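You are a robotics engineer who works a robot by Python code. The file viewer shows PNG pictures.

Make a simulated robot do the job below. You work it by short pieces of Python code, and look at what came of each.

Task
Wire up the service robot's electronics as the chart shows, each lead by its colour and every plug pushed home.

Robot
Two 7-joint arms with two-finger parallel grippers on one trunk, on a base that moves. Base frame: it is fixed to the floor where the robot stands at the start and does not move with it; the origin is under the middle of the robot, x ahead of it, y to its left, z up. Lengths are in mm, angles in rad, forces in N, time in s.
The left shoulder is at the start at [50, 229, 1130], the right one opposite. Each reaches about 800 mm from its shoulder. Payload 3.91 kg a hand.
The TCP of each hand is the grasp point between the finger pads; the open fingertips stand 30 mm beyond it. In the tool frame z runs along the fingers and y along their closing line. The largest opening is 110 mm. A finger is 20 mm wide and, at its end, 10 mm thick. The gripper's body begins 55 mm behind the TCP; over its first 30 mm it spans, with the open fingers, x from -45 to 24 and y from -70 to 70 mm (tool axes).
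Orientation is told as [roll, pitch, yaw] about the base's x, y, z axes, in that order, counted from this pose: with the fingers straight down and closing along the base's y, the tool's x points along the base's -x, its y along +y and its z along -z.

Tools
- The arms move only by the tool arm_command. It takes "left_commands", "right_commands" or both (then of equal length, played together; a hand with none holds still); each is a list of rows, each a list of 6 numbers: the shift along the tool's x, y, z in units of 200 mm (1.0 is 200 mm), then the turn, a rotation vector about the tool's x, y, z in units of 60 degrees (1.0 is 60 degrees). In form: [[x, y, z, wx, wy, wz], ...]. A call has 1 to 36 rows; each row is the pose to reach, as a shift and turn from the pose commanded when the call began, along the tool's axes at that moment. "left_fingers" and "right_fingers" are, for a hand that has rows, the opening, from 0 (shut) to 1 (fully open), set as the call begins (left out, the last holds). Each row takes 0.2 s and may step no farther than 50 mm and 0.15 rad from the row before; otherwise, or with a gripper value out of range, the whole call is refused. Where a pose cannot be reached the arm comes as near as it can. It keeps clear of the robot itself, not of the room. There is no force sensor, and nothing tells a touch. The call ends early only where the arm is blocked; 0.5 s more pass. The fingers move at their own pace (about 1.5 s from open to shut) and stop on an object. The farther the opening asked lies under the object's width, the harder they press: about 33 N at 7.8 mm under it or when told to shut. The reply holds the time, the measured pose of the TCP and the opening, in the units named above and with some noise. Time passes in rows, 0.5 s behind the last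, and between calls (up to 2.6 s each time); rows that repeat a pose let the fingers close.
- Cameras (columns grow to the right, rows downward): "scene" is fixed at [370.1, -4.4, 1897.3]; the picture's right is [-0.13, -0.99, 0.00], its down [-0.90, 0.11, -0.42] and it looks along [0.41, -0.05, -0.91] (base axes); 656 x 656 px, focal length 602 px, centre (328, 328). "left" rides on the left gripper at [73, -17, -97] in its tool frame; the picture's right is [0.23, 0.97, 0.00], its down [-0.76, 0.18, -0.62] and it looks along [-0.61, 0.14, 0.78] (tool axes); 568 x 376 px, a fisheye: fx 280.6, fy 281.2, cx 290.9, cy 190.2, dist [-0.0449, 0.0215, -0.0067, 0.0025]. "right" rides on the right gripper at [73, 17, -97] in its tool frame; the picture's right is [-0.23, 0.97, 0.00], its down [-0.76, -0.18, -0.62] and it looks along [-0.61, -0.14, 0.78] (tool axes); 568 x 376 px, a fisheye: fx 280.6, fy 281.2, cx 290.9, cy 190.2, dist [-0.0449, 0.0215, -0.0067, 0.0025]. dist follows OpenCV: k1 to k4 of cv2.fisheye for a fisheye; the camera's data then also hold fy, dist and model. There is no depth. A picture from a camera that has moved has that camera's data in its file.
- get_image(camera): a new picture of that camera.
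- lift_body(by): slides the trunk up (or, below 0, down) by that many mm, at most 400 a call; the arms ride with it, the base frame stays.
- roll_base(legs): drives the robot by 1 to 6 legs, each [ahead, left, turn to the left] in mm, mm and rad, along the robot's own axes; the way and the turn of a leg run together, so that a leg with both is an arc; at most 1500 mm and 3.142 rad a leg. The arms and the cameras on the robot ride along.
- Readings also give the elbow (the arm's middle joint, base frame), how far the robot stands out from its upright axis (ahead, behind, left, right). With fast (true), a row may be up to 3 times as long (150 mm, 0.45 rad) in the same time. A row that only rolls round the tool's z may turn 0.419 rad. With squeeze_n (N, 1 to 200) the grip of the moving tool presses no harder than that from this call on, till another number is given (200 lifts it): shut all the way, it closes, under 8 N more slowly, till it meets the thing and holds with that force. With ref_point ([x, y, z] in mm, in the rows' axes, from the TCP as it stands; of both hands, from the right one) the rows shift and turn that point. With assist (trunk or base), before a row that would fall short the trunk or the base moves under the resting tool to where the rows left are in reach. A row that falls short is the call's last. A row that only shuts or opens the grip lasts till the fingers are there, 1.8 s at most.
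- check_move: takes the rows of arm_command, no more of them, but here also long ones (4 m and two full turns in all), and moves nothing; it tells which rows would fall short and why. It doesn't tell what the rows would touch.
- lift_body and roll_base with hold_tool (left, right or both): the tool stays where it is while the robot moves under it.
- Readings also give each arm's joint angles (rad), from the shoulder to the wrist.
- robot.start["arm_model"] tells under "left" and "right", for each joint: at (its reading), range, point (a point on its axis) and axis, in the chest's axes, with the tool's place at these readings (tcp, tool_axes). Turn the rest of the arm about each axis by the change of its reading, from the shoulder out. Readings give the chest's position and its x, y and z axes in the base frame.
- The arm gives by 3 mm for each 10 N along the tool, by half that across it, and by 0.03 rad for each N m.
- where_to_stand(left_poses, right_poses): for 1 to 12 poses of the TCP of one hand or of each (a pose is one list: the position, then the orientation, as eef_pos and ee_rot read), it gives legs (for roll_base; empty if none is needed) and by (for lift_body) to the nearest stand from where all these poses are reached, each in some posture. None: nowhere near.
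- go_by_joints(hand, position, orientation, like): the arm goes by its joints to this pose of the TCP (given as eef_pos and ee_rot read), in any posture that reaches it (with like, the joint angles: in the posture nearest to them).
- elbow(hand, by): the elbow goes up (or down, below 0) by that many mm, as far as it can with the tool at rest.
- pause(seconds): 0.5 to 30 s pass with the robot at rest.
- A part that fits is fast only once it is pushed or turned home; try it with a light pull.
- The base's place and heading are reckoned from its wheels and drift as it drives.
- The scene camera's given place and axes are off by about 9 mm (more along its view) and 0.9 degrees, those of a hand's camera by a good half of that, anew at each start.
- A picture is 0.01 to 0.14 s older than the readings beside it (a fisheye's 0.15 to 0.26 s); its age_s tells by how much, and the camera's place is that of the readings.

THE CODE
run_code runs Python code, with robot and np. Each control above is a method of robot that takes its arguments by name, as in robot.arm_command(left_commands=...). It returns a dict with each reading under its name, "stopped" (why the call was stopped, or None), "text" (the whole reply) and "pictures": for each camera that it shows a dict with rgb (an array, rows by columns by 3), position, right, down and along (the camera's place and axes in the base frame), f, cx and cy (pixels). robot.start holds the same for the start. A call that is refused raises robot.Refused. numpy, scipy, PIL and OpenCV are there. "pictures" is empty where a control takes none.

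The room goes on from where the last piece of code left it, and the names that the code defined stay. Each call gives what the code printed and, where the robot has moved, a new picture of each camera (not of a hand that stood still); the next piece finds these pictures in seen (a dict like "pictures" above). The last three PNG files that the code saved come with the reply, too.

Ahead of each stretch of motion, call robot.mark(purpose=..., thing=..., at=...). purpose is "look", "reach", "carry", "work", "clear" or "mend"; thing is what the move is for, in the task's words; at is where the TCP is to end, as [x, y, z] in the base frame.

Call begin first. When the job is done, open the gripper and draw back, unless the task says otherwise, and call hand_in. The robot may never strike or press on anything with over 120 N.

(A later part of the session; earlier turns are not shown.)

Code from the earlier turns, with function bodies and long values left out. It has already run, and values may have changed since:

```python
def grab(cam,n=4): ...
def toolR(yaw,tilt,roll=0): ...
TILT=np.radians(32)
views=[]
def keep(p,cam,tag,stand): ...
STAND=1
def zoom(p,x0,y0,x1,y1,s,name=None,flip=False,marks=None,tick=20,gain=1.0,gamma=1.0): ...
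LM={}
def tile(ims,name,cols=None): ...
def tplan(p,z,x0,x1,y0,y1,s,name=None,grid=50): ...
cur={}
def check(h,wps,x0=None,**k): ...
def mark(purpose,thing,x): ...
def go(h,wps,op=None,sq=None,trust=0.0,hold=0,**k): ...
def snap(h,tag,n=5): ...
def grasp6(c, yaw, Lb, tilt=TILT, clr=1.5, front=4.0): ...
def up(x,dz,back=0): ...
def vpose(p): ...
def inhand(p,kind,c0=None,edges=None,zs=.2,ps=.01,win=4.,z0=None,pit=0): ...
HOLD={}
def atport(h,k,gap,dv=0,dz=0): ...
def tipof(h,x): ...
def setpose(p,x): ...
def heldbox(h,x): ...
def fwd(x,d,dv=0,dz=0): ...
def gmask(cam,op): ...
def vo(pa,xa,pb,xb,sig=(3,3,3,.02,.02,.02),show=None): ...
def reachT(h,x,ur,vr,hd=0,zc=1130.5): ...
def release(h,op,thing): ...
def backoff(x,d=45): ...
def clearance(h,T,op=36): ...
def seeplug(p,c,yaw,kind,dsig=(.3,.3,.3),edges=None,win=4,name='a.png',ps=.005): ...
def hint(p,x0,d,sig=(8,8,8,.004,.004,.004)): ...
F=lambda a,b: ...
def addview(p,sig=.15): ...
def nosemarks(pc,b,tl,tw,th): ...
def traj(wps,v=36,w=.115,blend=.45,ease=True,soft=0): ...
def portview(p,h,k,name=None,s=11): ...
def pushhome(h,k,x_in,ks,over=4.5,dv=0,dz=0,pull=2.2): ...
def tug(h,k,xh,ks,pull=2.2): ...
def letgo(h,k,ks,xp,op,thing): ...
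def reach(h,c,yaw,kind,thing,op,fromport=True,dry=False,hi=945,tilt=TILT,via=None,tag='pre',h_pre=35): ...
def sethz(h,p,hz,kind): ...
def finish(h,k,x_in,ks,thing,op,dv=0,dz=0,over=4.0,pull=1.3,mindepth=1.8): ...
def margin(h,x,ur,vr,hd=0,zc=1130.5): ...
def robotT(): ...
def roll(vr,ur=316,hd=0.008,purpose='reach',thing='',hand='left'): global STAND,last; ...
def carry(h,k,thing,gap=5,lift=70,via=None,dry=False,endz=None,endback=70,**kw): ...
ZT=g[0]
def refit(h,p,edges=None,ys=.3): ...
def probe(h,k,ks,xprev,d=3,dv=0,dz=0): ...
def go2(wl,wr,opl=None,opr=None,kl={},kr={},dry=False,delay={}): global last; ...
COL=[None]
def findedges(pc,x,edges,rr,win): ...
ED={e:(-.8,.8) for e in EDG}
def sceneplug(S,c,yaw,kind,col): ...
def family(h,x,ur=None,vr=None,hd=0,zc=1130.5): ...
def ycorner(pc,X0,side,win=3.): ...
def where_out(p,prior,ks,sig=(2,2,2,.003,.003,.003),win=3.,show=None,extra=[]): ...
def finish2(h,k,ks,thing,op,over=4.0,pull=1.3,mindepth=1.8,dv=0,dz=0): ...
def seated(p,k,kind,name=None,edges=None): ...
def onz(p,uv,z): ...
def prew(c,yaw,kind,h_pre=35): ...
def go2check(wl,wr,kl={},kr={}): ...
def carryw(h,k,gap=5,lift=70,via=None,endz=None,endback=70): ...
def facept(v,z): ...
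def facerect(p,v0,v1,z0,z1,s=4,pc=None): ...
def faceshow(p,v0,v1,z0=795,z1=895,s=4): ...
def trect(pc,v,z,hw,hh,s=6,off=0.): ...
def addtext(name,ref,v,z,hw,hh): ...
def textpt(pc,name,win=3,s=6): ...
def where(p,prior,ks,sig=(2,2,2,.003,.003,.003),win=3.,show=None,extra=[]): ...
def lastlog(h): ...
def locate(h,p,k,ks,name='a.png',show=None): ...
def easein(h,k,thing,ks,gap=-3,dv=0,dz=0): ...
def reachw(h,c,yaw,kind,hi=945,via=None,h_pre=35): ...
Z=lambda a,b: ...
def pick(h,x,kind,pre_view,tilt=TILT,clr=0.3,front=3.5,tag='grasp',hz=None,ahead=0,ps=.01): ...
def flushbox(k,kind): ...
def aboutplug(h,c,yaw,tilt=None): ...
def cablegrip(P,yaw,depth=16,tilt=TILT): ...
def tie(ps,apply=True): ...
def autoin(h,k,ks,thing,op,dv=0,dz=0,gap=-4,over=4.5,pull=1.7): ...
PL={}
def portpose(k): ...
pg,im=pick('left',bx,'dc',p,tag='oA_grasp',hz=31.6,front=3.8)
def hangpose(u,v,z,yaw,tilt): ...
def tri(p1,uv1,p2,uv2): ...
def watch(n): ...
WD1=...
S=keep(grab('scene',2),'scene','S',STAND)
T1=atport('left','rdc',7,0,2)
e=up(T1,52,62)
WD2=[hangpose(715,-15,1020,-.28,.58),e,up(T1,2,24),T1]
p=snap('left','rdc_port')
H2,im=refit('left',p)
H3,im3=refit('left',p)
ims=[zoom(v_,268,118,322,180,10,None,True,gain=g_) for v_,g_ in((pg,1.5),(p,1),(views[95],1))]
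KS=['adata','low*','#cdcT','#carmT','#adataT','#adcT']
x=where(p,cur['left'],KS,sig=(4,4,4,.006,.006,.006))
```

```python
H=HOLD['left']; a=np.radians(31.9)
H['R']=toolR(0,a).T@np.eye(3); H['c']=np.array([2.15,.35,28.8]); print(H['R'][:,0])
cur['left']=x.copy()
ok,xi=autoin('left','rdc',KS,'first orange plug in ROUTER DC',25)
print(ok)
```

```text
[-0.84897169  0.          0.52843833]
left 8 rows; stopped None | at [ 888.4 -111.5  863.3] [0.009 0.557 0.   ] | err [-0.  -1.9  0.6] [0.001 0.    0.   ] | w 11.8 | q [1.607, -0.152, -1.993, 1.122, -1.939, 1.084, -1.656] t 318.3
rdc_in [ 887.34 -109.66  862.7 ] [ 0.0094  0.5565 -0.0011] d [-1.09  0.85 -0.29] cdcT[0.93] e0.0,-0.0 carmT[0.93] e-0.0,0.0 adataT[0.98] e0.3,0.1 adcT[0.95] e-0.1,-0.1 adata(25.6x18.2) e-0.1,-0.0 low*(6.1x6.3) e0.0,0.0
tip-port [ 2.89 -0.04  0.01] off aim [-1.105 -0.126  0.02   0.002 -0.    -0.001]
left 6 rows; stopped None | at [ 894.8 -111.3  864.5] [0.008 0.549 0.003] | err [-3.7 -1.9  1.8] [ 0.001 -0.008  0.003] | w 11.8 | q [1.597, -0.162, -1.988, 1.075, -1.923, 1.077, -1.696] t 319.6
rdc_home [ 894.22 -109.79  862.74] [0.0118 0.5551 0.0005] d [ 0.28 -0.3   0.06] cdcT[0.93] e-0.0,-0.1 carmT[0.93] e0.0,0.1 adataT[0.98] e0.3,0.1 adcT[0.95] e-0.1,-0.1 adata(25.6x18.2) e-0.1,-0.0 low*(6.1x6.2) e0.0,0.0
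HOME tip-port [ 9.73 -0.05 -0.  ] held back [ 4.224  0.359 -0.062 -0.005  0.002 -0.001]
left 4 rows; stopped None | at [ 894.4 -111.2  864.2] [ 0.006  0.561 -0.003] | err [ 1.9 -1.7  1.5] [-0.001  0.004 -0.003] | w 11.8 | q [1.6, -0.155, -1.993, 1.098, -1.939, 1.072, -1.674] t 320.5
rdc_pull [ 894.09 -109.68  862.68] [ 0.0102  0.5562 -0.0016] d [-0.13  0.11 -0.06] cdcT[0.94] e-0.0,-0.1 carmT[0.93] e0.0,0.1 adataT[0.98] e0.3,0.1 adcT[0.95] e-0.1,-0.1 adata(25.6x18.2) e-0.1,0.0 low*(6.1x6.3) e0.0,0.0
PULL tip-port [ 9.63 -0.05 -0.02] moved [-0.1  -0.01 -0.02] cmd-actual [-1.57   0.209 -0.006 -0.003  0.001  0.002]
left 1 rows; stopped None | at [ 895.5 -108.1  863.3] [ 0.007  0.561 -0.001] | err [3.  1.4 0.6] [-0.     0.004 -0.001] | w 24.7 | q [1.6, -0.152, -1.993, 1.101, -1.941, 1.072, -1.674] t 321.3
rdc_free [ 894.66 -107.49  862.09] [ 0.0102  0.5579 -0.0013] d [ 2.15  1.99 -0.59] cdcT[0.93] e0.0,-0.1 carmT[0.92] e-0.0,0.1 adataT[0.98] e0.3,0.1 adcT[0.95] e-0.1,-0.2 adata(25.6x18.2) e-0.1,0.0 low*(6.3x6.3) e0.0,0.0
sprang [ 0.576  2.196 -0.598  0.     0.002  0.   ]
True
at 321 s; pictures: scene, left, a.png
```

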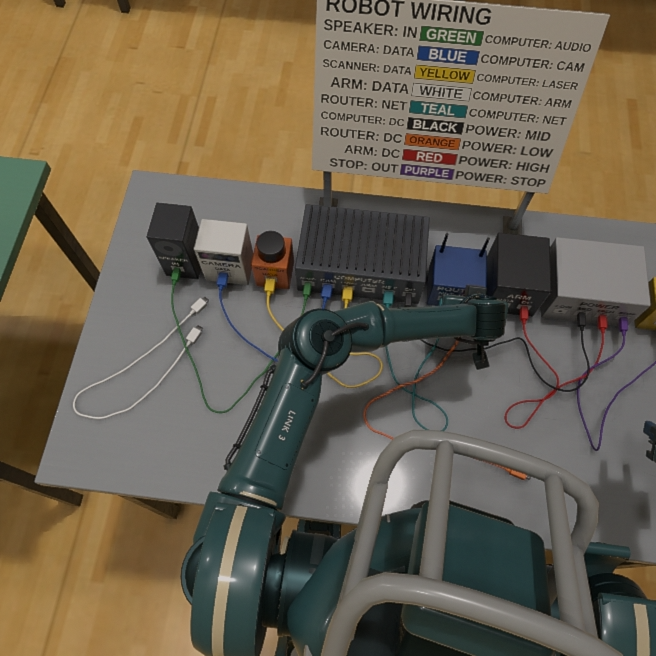

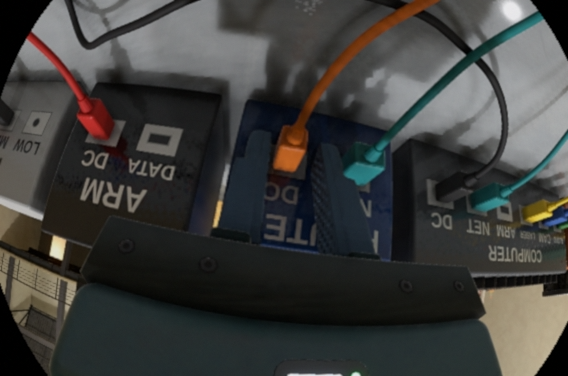

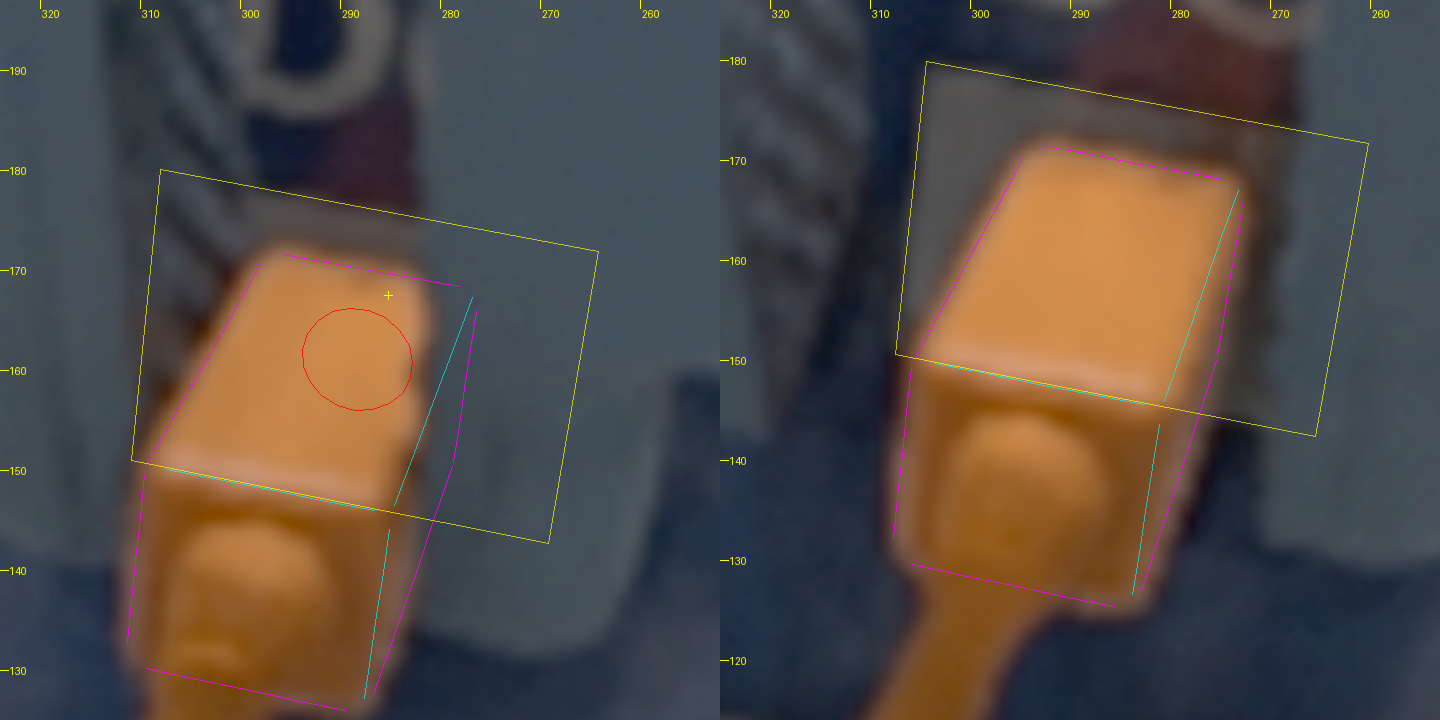

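```python
S=keep(grab('scene',6),'scene','S',STAND)
for nm,c,yaw,kind,col in [('wA',(860,417),-33,'white','white'),('wB',(793,413),-20,'white','white'),('oB',(600,-222),-108,'dc','or')]:
    cc,yy=sceneplug(S,c,np.radians(yaw),kind,col); PL[nm]=(cc,yy,kind); print(nm,cc.round(1),np.degrees(yy).round(1))
im1=tplan(S,ZT+4,560,930,270,640,2.4,None,50); im2=tplan(S,ZT+4,560,930,-330,110,2.4,None,50); tile([im1,im2],'a.png')
for nm in('wA','wB'):
    cc,yy,_=PL[nm]
    for dy in(0,.1,.17): print(nm,dy,[ (vr,margin('left',grasp6(cc,yy+dy,28),320,vr,zc=1125)) for vr in(-18,20,60,100,140)])
cc,yy,_=PL['oB']; print(margin('right',grasp6(cc,yy,28),320,-18))
print([(vr,margin('left',portpose('adata'),320,vr)) for vr in(-120,-100,-80,-60)])
```

```text
wA [857.2 417. ] -32.9
wB [792.  412.6] -20.4
oB [ 602.4 -223. ] -103.8
wA 0 [(-18, '  x(492)'), (20, '  x(472)'), (60, '  x(454)'), (100, '  x(439)'), (140, '0.1(427)')]
wA 0.1 [(-18, '  x(482)'), (20, '  x(463)'), (60, '  x(445)'), (100, '0.1(430)'), (140, '0.3(419)')]
wA 0.17 [(-18, '  x(475)'), (20, '  x(456)'), (60, '  x(439)'), (100, '0.2(425)'), (140, '0.4(414)')]
wB 0 [(-18, '  x(418)'), (20, '0.1(397)'), (60, '0.2(378)'), (100, '0.4(362)'), (140, '0.4(351)')]
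wB 0.1 [(-18, '0.1(409)'), (20, '0.2(389)'), (60, '0.4(370)'), (100, '0.4(356)'), (140, '0.4(345)')]
wB 0.17 [(-18, '0.2(403)'), (20, '0.4(383)'), (60, '0.4(366)'), (100, '0.4(352)'), (140, '0.4(342)')]
0.3(324)
[(-120, '0.4(526)'), (-100, '0.3(537)'), (-80, '0.2(549)'), (-60, '0.1(562)')]
at 321 s; pictures: none, as the robot has not moved
```

```python
tile([im1,im2],'d.png')
```

```text
at 321 s; pictures: none, as the robot has not moved
```

```python
im1.save('a.png'); im2.save('b.png')
```

```text
at 321 s; pictures: a.png, b.png
```

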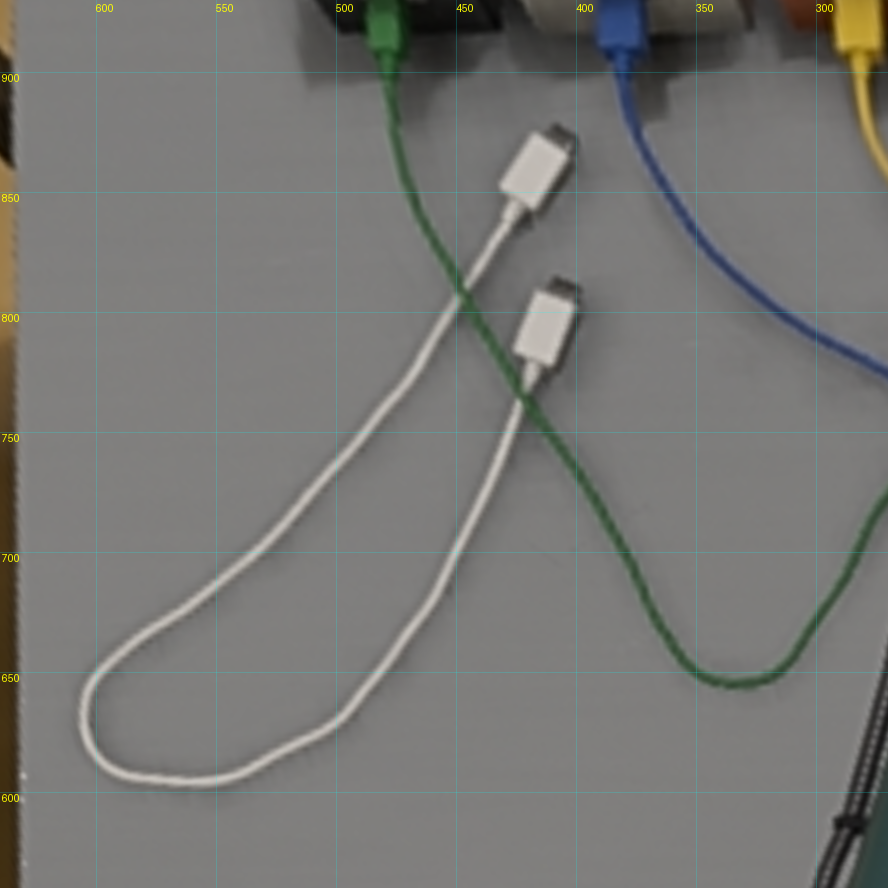

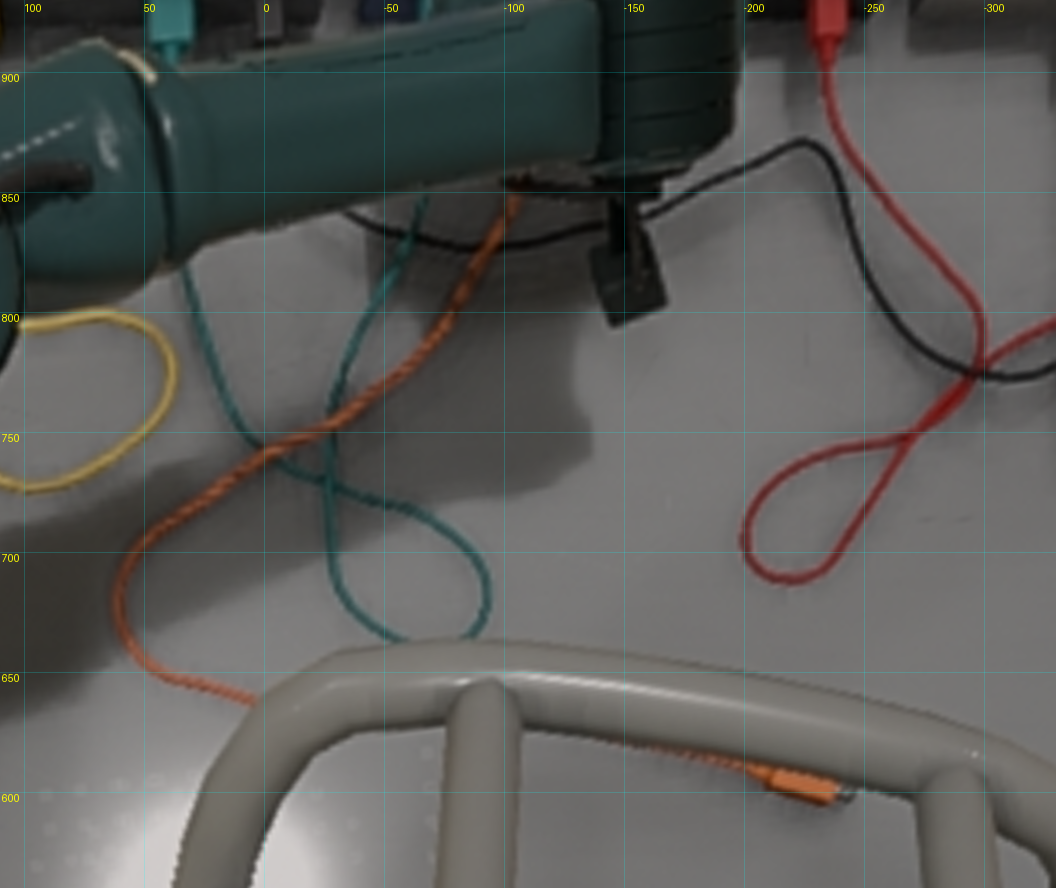

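```python
cB,yB,_=PL['oB']; cB=np.array([599.,-222.]); yB=np.radians(-107)
GB=grasp6(cB,yB,28)
cW,yW,_=PL['wB']; GW=grasp6(cW,yW,28)
u0,v0,h0=robotT(); VR=158
preW=up(GW,110,15)+np.array([0,v0-VR,0,0,0,0]); x0=cur['left']
wl=[backoff(x0,75),np.r_[(backoff(x0,100)[:2]+preW[:2])/2,955,-.1,TILT,0],preW]
wr=[np.r_[630,-300,975,-.9,TILT,0],up(GB,85,15),up(GB,35,8)]
go2(wl,wr,kr=dict(soft=3),dry=True); print(preW)
```

```text
22 right hand would fall short: row 2, 3, 4, 5, 6, 7, 8, 9, 10, 11, 12, 13, 14, 15, 16, 17, 18, 19, 20, 21, 22 (row 2: joint 4 at its end (1 is at the shoulder); short by 6.0 mm and 0.052 rad; another posture of the arm reaches the last pose; with assist the robot looks for a place from which the rows are in reach)
apart [285, 266, 257, 248, 250, 257, 269, 285, 304, 327, 338, 347, 348, 342, 328, 317, 312, 315, 317, 317, 317, 317]
to faces [ 11  28  46  60  70  78  86  93  99 105 111 117 120 122 122 122 122 122 122 122 122 122] | body over table 94 | tips [ 44  66  88 102 109 115 118 119 119 118 116 114 112 112 112 112 112 112 112 112 112 112]
to faces [265 265 264 248 249 250 252 254 256 259 263 267 271 276 235 232 232 232 221 221 221 221] | body over table 86 | tips [159 158 156 154 151 148 145 142 138 134 129 123 117 110 101  88  69  48  38  37  37  36]
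[764.42846725 246.30031463 940.55126772  -0.35613289   0.55850536   0.        ]
at 321 s; pictures: scene
```

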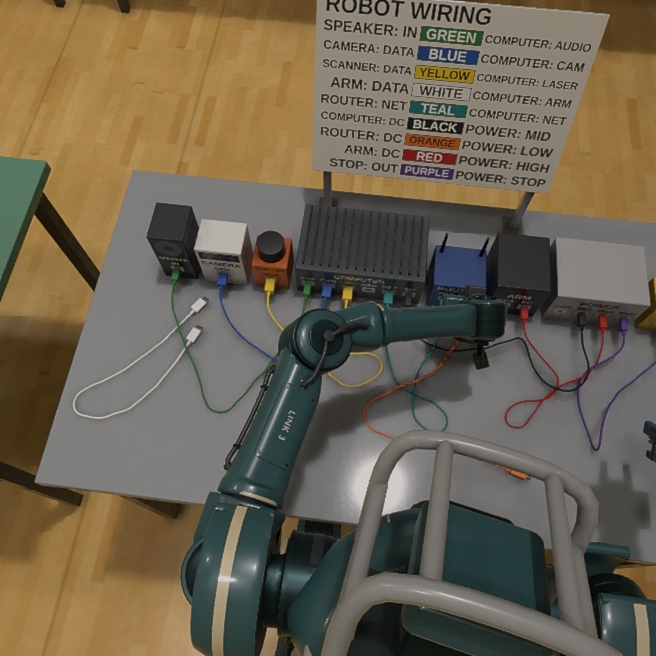

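```python
wr=[np.r_[705,-335,975,-.6,TILT,0],np.r_[660,-235,945,-1.45,TILT,0],up(GB,75,13),up(GB,35,8)]
go2(wl,wr,kr=dict(soft=3),dry=True)
```

```text
22 every row is in reach
apart [282, 258, 238, 225, 226, 234, 249, 269, 292, 304, 316, 328, 333, 329, 318, 311, 310, 315, 317, 317, 317, 317]
to faces [ 11  28  46  60  70  78  86  93  99 105 111 117 120 122 122 122 122 122 122 122 122 122] | body over table 94 | tips [ 44  66  88 102 109 115 118 119 119 118 116 114 112 112 112 112 112 112 112 112 112 112]
to faces [260 250 222 212 205 199 196 196 199 205 212 220 230 242 209 218 228 232 221 221 221 221] | body over table 86 | tips [159 157 154 151 148 145 142 138 134 130 126 121 116 109 100  89  69  48  38  37  37  36]
at 321 s; pictures: scene
```

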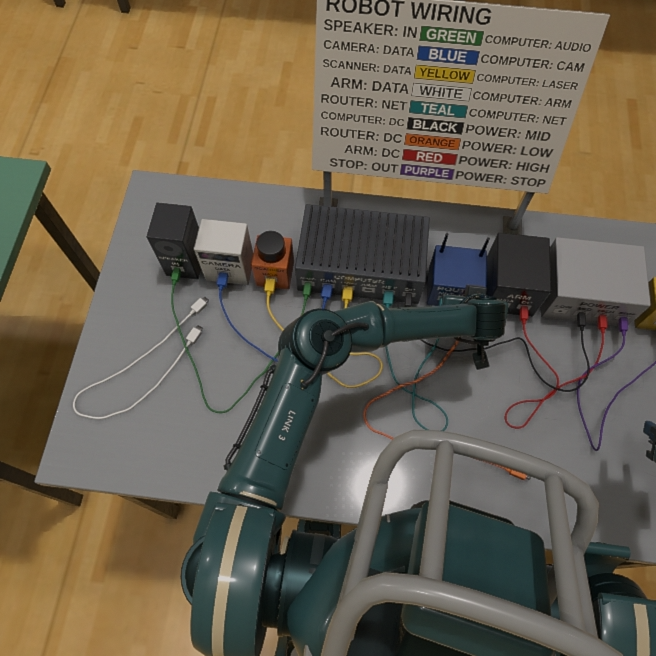

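```python
mark('reach','second orange plug',GB)
go2(wl,wr,opl=28,opr=30,kr=dict(soft=3))
p=snap('right','oB_pre'); print(vpose(p))
COL[0]='or'
bx,im=seeplug(p,cB,yB,'dc',edges=ED,name=None,win=7); bx,im=seeplug(p,bx[:2],bx[3],'dc',edges=ED,name=None); bx,im=seeplug(p,bx[:2],bx[3],'dc',edges=ED); im.save('a.png')
```

```text
left 22 rows; stopped None | at [764.7 240.3 941. ] [-0.358  0.565 -0.001] | err [ 0.3 -6.   0.4] [-0.002  0.006 -0.001] | w 27.6 | q [2.021, 1.248, -2.162, 2.222, -1.932, 0.904, -2.407]
right 22 rows; stopped None | at [ 608.7 -201.8  865.2] [-1.865  0.562 -0.002] | err [ 3.1 -1.2 -0.4] [ 0.002  0.003 -0.002] | w 29.9 | q [1.682, 0.501, -2.051, 2.178, -1.52, 1.686, 0.38]
[ 608.84702484 -202.19156754  865.11060131   -1.86363323    0.56089987   -0.00092332]
box [ 601.9  -226.77  804.4 ] [-1.871  0.003 -0.002] [28.61 12.35 12.12] | res ft:-0.1 ft:-0.4 rt:0.4 rt:0.2 rb:1.0 rb:-0.0 lt:0.8 lt:1.2 Rt:-0.1 Rt:0.2 lb:-0.3 lb:-1.2 rl:0.3 rl:0.9 rR:-0.0 rR:0.0 fl:-0.1 fl:0.3
box [ 601.8  -227.    804.36] [-1.869  0.003 -0.002] [28.44 12.39 11.99] | res ft:-0.1 ft:-0.4 rt:0.6 rt:0.4 rb:1.3 rb:-0.3 lt:1.0 lt:1.4 Rt:-0.1 Rt:0.3 lb:-0.4 lb:-1.2 rl:0.3 rl:1.3 rR:-0.1 rR:0.0 fl:-0.1 fl:0.2
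box [ 601.81 -226.99  804.36] [-1.869  0.003 -0.002] [28.45 12.38 12.  ] | res ft:-0.1 ft:-0.4 rt:0.6 rt:0.4 rb:1.3 rb:-0.2 lt:1.0 lt:1.4 Rt:-0.1 Rt:0.3 lb:-0.4 lb:-1.2 rl:0.3 rl:1.3 rR:-0.1 rR:0.0 fl:-0.1 fl:0.2
at 326 s; pictures: scene, right, left, a.png
```

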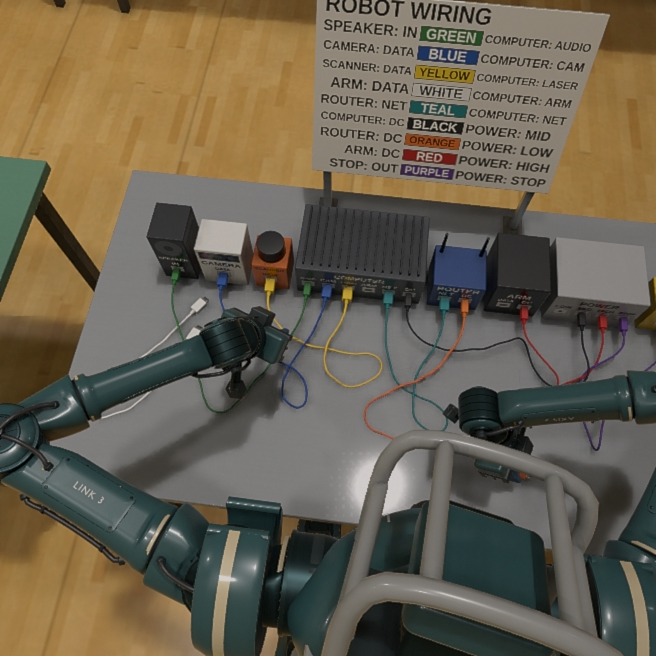

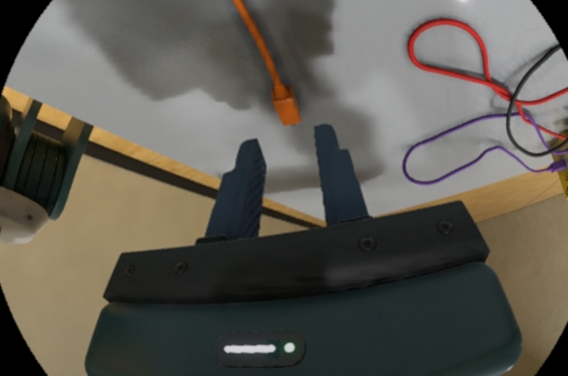

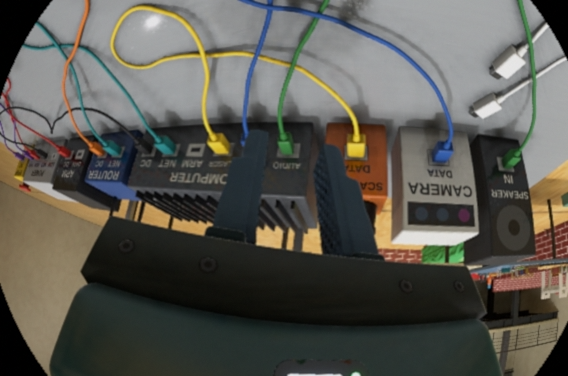

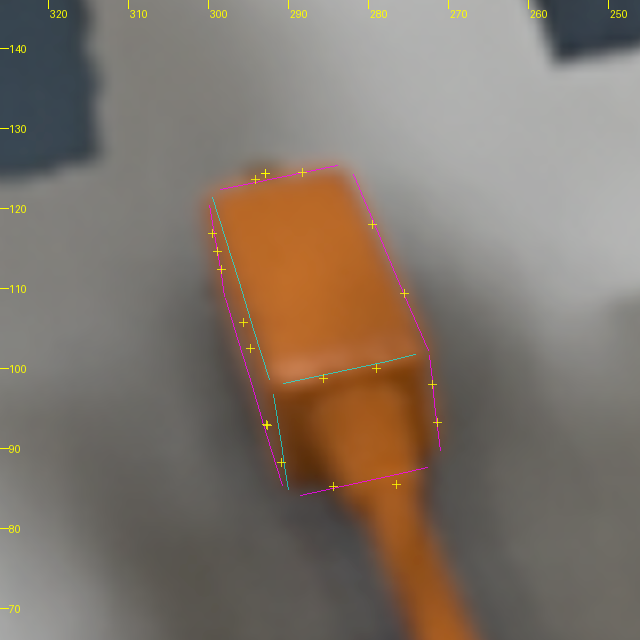

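```python
pg,im=pick('right',bx,'dc',p,tag='oB_grasp',hz=32.3,front=4.5); im.save('a.png')
```

```text
right 5 rows; stopped None | at [ 602.8 -213.8  831. ] [-1.875  0.557 -0.003] | err [-3.4 -1.   1.6] [-0.006 -0.002 -0.003] | w 30.0 | q [1.628, 0.513, -2.126, 2.162, -1.614, 1.623, 0.384] t 326.9
right 1 rows; stopped None | at [ 603.  -213.3  831. ] [-1.873  0.559  0.001] | err [-3.1 -0.5  1.6] [-0.004  0.     0.001] | w 11.6 | q [1.628, 0.511, -2.126, 2.162, -1.614, 1.623, 0.387] t 327.7
z readings over table [32.7 32.7 31.6] aim 31.0
box [ 602.11 -226.47  804.35] [-1.87   0.027 -0.   ] [28.04 13.74 12.01] | res ft:0.0 ft:-0.2 rt:0.9 rt:0.9 Rt:-0.3 Rt:-0.6 rl:0.2 rl:1.0 rR:0.1 rR:0.1
in tool [ 1.79  0.14 29.84] axis [-0.862 -0.     0.506] pitch to tool 30.41
height used 32.3
at 328 s; pictures: scene, right, a.png
```

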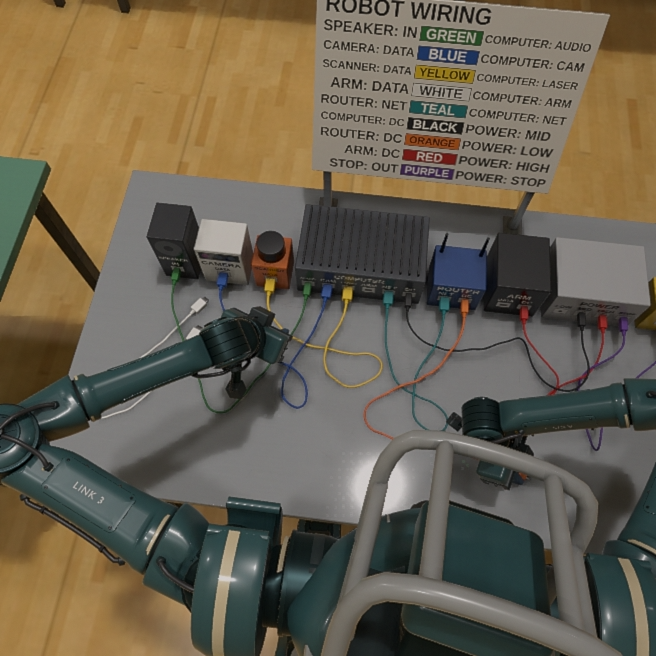

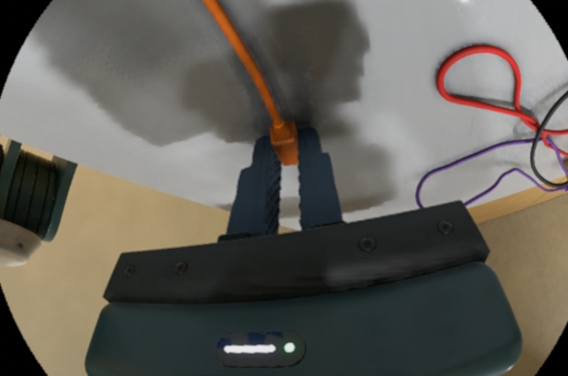

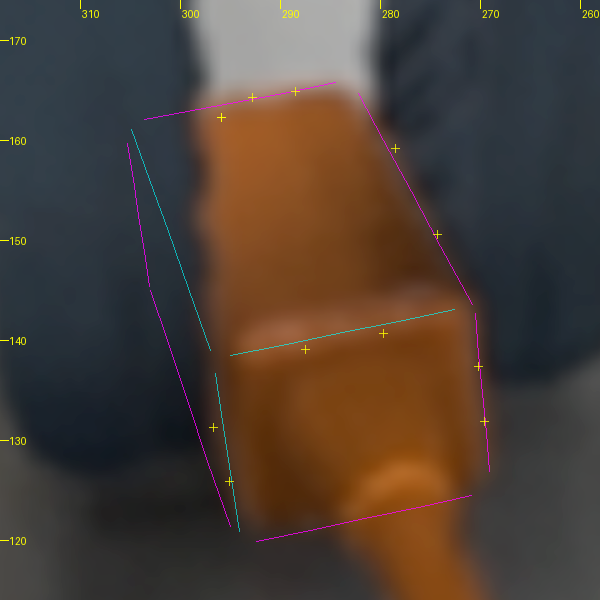

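```python
for col in ('or',None):
    COL[0]=col
    Hx,im=inhand(pg,'dc',edges={'ft':(-.8,.1),'rt':(-.7,.7),'rR':(-.7,.7),'rb':(.55,.85)},ps=.002,win=2.5)
    if col: Ha=Hx; ima=im
tile([ima,im],'a.png')
HOLD['right']=dict(Ha); HOLD['right']['c']=(Ha['c']+Hx['c'])/2; HOLD['right']['c'][1]=-.4; print(HOLD['right']['c'])
via=[aboutplug('right',[680,-240,ZT+150],np.radians(-72)),aboutplug('right',[770,-280,ZT+125],np.radians(-28))]
carry('right','low','second orange plug to POWER LOW',via=via,dry=True,lift=100,endz=50,endback=55,gap=7)
```

```text
box [ 601.39 -226.64  804.38] [-1.869  0.    -0.   ] [28.07 12.5  12.08] | res ft:-0.0 ft:-0.1 rt:-1.3 rt:-1.2 rR:0.0 rR:-0.0 rb:0.5 rb:0.2
in tool [ 1.45 -0.49 30.01] axis [-0.848  0.     0.53 ] pitch to tool 31.97
box [ 601.28 -226.68  804.37] [-1.869  0.    -0.   ] [28.05 12.5  12.07] | res ft:-0.0 ft:-0.1 rt:-1.2 rt:-1.1 rR:-0.0 rR:0.0 rb:0.6 rb:0.4
in tool [ 1.4  -0.59 30.06] axis [-0.848  0.     0.53 ] pitch to tool 31.98
[ 1.42934385 -0.4        30.03607509]
25 rows: every row is in reach
to faces [221 234 235 230 275 256 237 221 206 192 179 166 153 139 123 104  84  64  50  35  26  22  21  21  21] | body over table 62 | tips [ 13  38  70  99 116 127 135 139 139 137 133 129 125 120 113 102  89  67  44  34  34  34  34  34  34]
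at 328 s; pictures: scene, a.png
```

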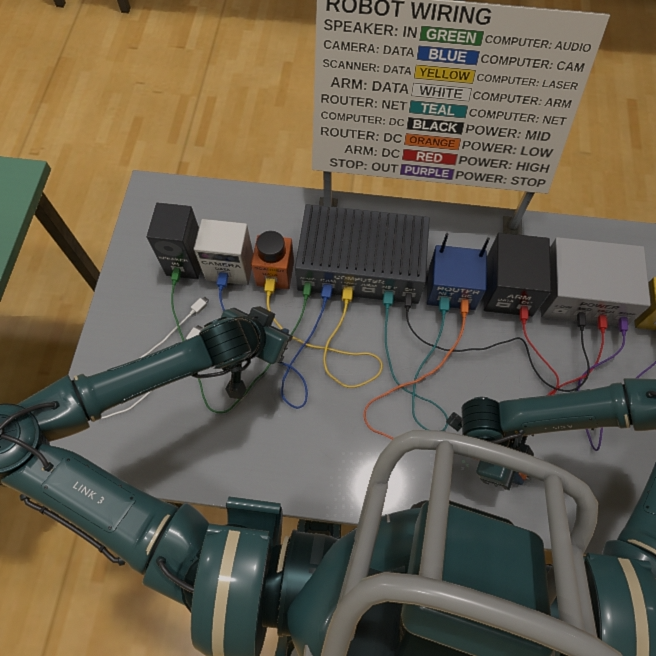

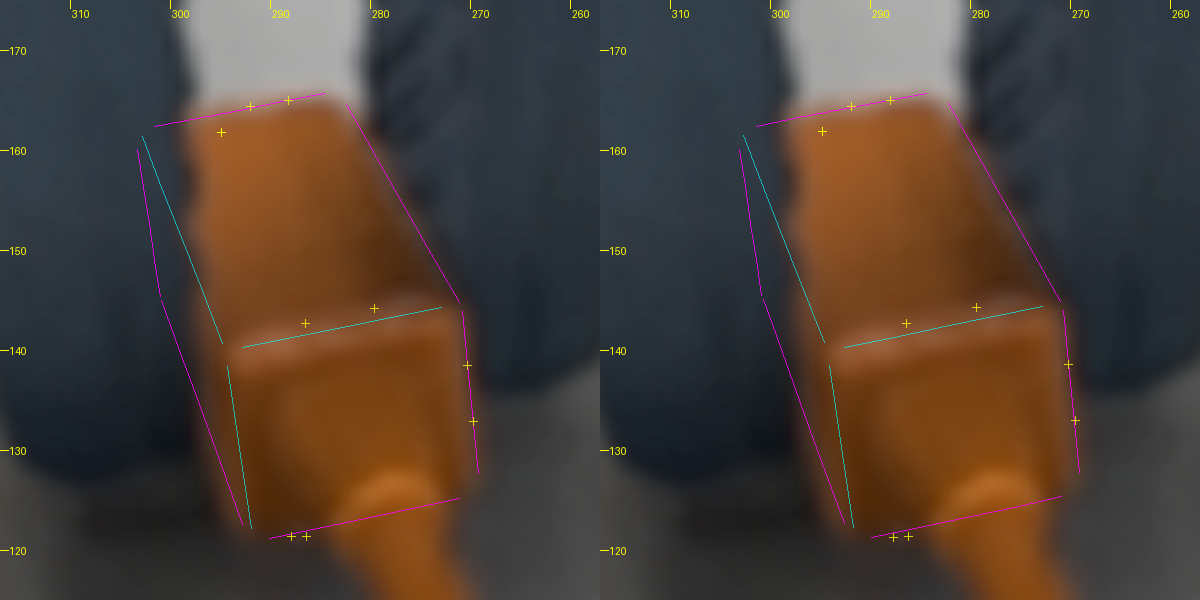

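```python
p=carry('right','low','second orange plug to POWER LOW',via=via,lift=100,endz=50,endback=55,gap=7)
KS=['adata','#rdcT2','#adataT','#adcT','#high','#stopT']
x=locate('right',p,'low',KS)
```

```text
right 25 rows; stopped None | at [ 875.3 -296.1  864. ] [0.005 0.565 0.004] | err [-2.1 -1.8  0.7] [-0.002  0.007  0.004] | w 11.7 | q [1.784, 0.892, -2.187, 1.761, -2.096, 0.784, -1.976] t 332.8
low_port [ 874.97 -293.7   862.79] [0.0083 0.5671 0.0036] d [ 0.39  2.9  -0.01] rdcT2[0.95] e-0.0,-0.1 adataT[0.98] e0.2,0.0 adcT[0.95] e-0.1,-0.0 high[0.93] e0.1,0.1 stopT[0.95] e-0.0,-0.2 adata(25.7x18.3) e-0.1,0.1
low_port [ 874.97 -293.7   862.74] [0.0084 0.568  0.0037] d [-0.01 -0.   -0.04] rdcT2[0.95] e-0.0,-0.1 adataT[0.98] e0.2,0.0 adcT[0.95] e-0.1,-0.0 high[0.93] e0.1,0.1 stopT[0.95] e-0.0,-0.2 adata(25.8x18.3) e-0.1,0.1
tip-port [-9.17  0.71 -0.2 ]
at 333 s; pictures: scene, right, a.png
```

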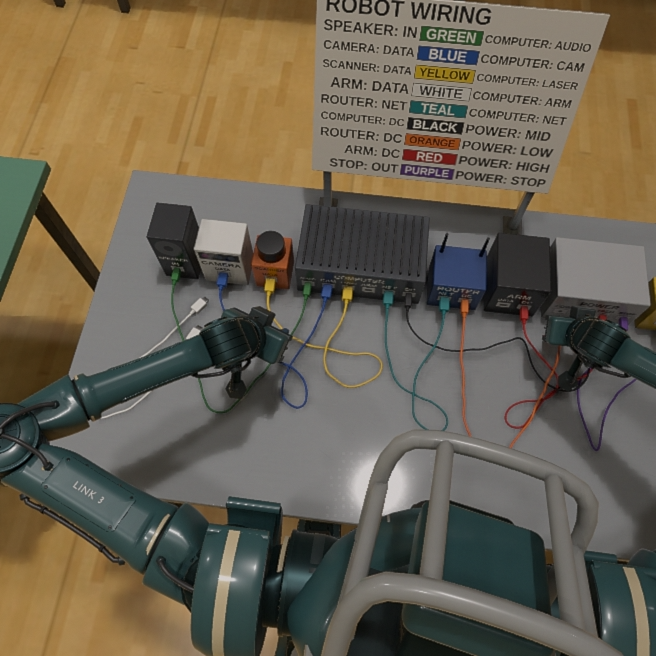

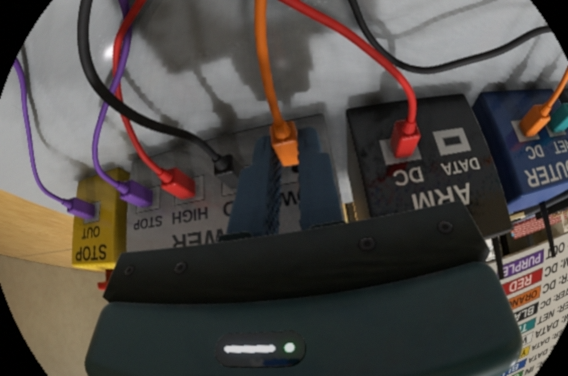

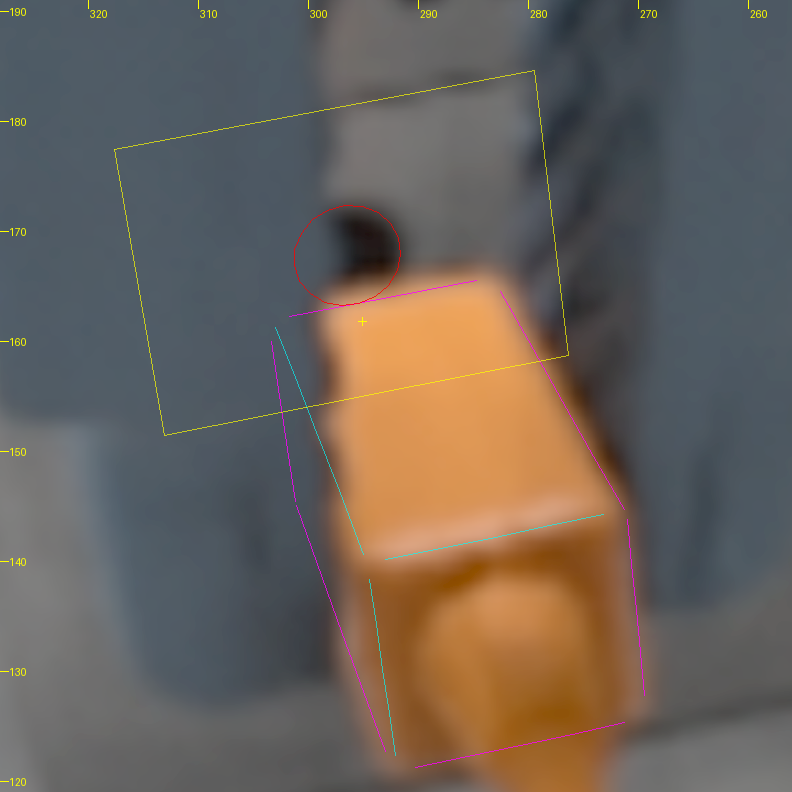

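```python
ok,xi=autoin('right','low',KS,'second orange plug in POWER LOW',25,dz=-.2,pull=2.2)
print(ok)
```

```text
right 8 rows; stopped None | at [ 887.9 -296.9  865.7] [0.004 0.542 0.002] | err [-0.5 -2.7  2.6] [-0.004 -0.016  0.002] | w 11.7 | q [1.78, 0.86, -2.182, 1.698, -2.019, 0.777, -2.044] t 334.5
low_in [ 886.76 -294.3   863.46] [0.0086 0.5519 0.0023] d [-1.37  1.27 -0.95] rdcT2[0.95] e-0.0,-0.1 adataT[0.98] e0.2,0.0 adcT[0.94] e-0.1,-0.0 high[0.92] e0.1,0.1 stopT[0.96] e-0.0,-0.1 adata(25.7x18.2) e-0.0,0.0
tip-port [ 2.2   0.08 -0.1 ] off aim [-1.635 -0.06   0.336  0.001 -0.006  0.002]
right 6 rows; stopped None | at [ 895.6 -295.6  864.8] [0.004 0.534 0.   ] | err [-2.8 -1.4  1.7] [-0.004 -0.024  0.   ] | w 11.6 | q [1.773, 0.836, -2.175, 1.655, -1.977, 0.775, -2.08] t 335.8
low_home [ 894.22 -294.22  863.54] [0.0076 0.5533 0.0006] d [ 0.33 -0.03  0.41] rdcT2[0.95] e-0.1,-0.0 adataT[0.98] e0.2,0.2 adcT[0.94] e-0.1,0.0 high[0.91] e0.0,0.1 stopT[0.96] e0.0,-0.2 adata(25.8x18.1) e-0.0,-0.1
HOME tip-port [9.7  0.09 0.03] held back [ 4.175  0.016 -0.462 -0.     0.005 -0.001]
right 4 rows; stopped None | at [ 895.2 -295.6  864.4] [0.006 0.545 0.002] | err [ 3.2 -1.4  1.3] [-0.002 -0.013  0.002] | w 11.6 | q [1.772, 0.846, -2.173, 1.669, -2.009, 0.77, -2.058] t 336.7
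low_pull [ 894.32 -294.29  863.44] [0.0085 0.5548 0.0017] d [ 0.1  -0.07 -0.1 ] rdcT2[0.95] e-0.1,-0.1 adataT[0.98] e0.2,0.1 adcT[0.94] e-0.1,-0.0 high[0.92] e0.0,0.1 stopT[0.96] e-0.0,-0.2 adata(25.8x18.2) e-0.1,-0.0
PULL tip-port [ 9.84  0.07 -0.01] moved [ 0.14 -0.02 -0.04] cmd-actual [-2.298  0.045 -0.366 -0.001  0.003 -0.002]
right 1 rows; stopped None | at [ 894.4 -296.4  864.7] [0.006 0.547 0.002] | err [ 2.4 -2.1  1.6] [-0.002 -0.011  0.002] | w 24.8 | q [1.772, 0.848, -2.175, 1.674, -2.012, 0.77, -2.054] t 337.3
low_free [ 893.   -294.61  863.15] [0.0086 0.5588 0.0022] d [ 0.98 -0.37  0.07] rdcT2[0.95] e-0.1,-0.1 adataT[0.98] e0.2,0.1 adcT[0.94] e-0.1,0.0 high[0.91] e0.0,0.1 stopT[0.96] e-0.0,-0.2 adata(25.8x18.2) e-0.0,-0.0
sprang [-1.317 -0.321 -0.295  0.     0.004  0.   ]
True
at 337 s; pictures: scene, right, a.png
```

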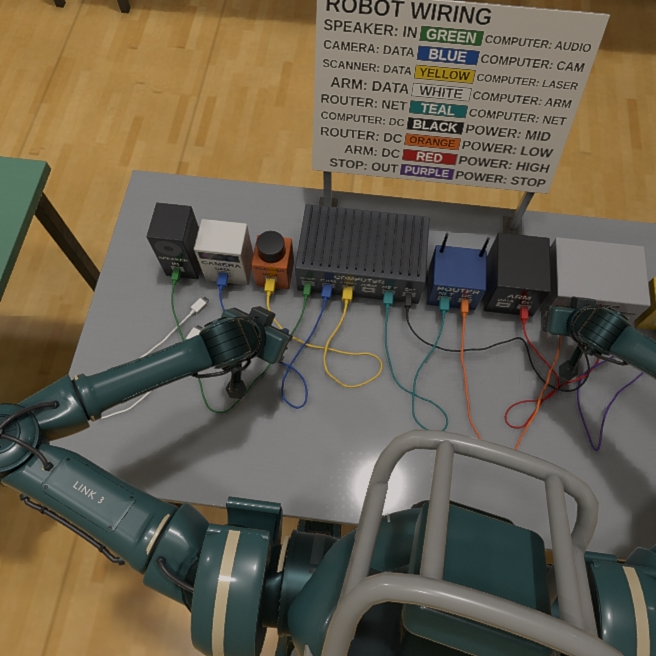

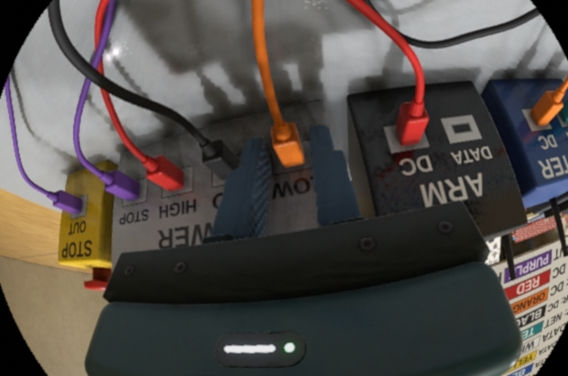

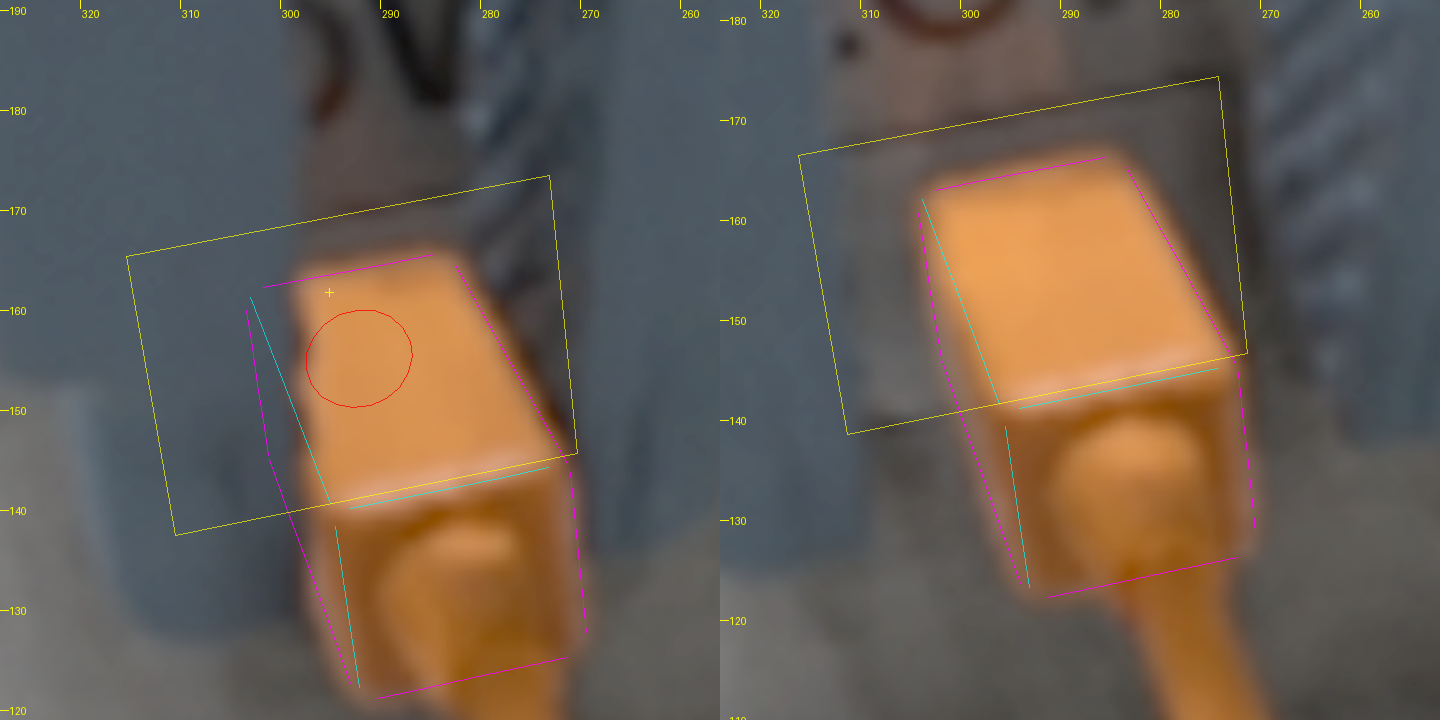

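```python
x0=cur['right']; park=np.array([700,-415,990,0,TILT,0.])
wr=[backoff(x0,80),park]
check('right',wr); clearance('right',traj([x0]+wr),25)
mark('clear','second orange plug in POWER LOW',park); go('right',wr)
r=roll(VR,ur=319,hd=0,purpose='reach',thing='first white plug')
p=snap('left','wB_hi'); print(vpose(p))
x=where(p,vpose(p),['carm','#scanD','#audio','#spkIN','#camDA'],sig=(4,4,3,.005,.005,.005))
zoom(p,0,0,568,290,2.7,'c.png',True)
```

```text
10 rows: every row is in reach
to faces [ 14  32  56  81 105 130 155 177 209 216] | body over table 94 | tips [ 44  63  83 100 115 129 141 151 158 161]
right 10 rows; stopped None | at [ 697.8 -416.1  994.6] [-0.002  0.552  0.002] | err [-2.2 -1.1  4.6] [-0.002 -0.007  0.002] | w 24.8 | q [2.121, 1.766, -1.939, 2.297, -1.824, 1.299, -2.569] t 339.9
stopped None robot [320.143 156.799   0.007] t 342.1 {'left': array([763.48045975, 416.95265383, 941.6       ,  -0.35696316,   0.56600023,  -0.00084405]), 'right': array([ 700.48333311, -240.29354968,  994.2       ,   -0.0024269 ,    0.551     ,    0.        ])}
[763.54442961 417.17100663 939.51903274  -0.35786822   0.56199585  -0.00001052]
wB_hi [762.57 420.29 938.7 ] [-0.3552  0.5626 -0.0017] d [-0.98  3.11 -0.82] scanD[0.85] e0.2,0.2 audio[0.79] e-0.3,-0.2 spkIN[0.93] e0.0,-0.1 camDA[0.88] e-0.1,0.1 carm(26.0x20.1) e0.0,0.0
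at 342 s; pictures: scene, right, left, c.png
```

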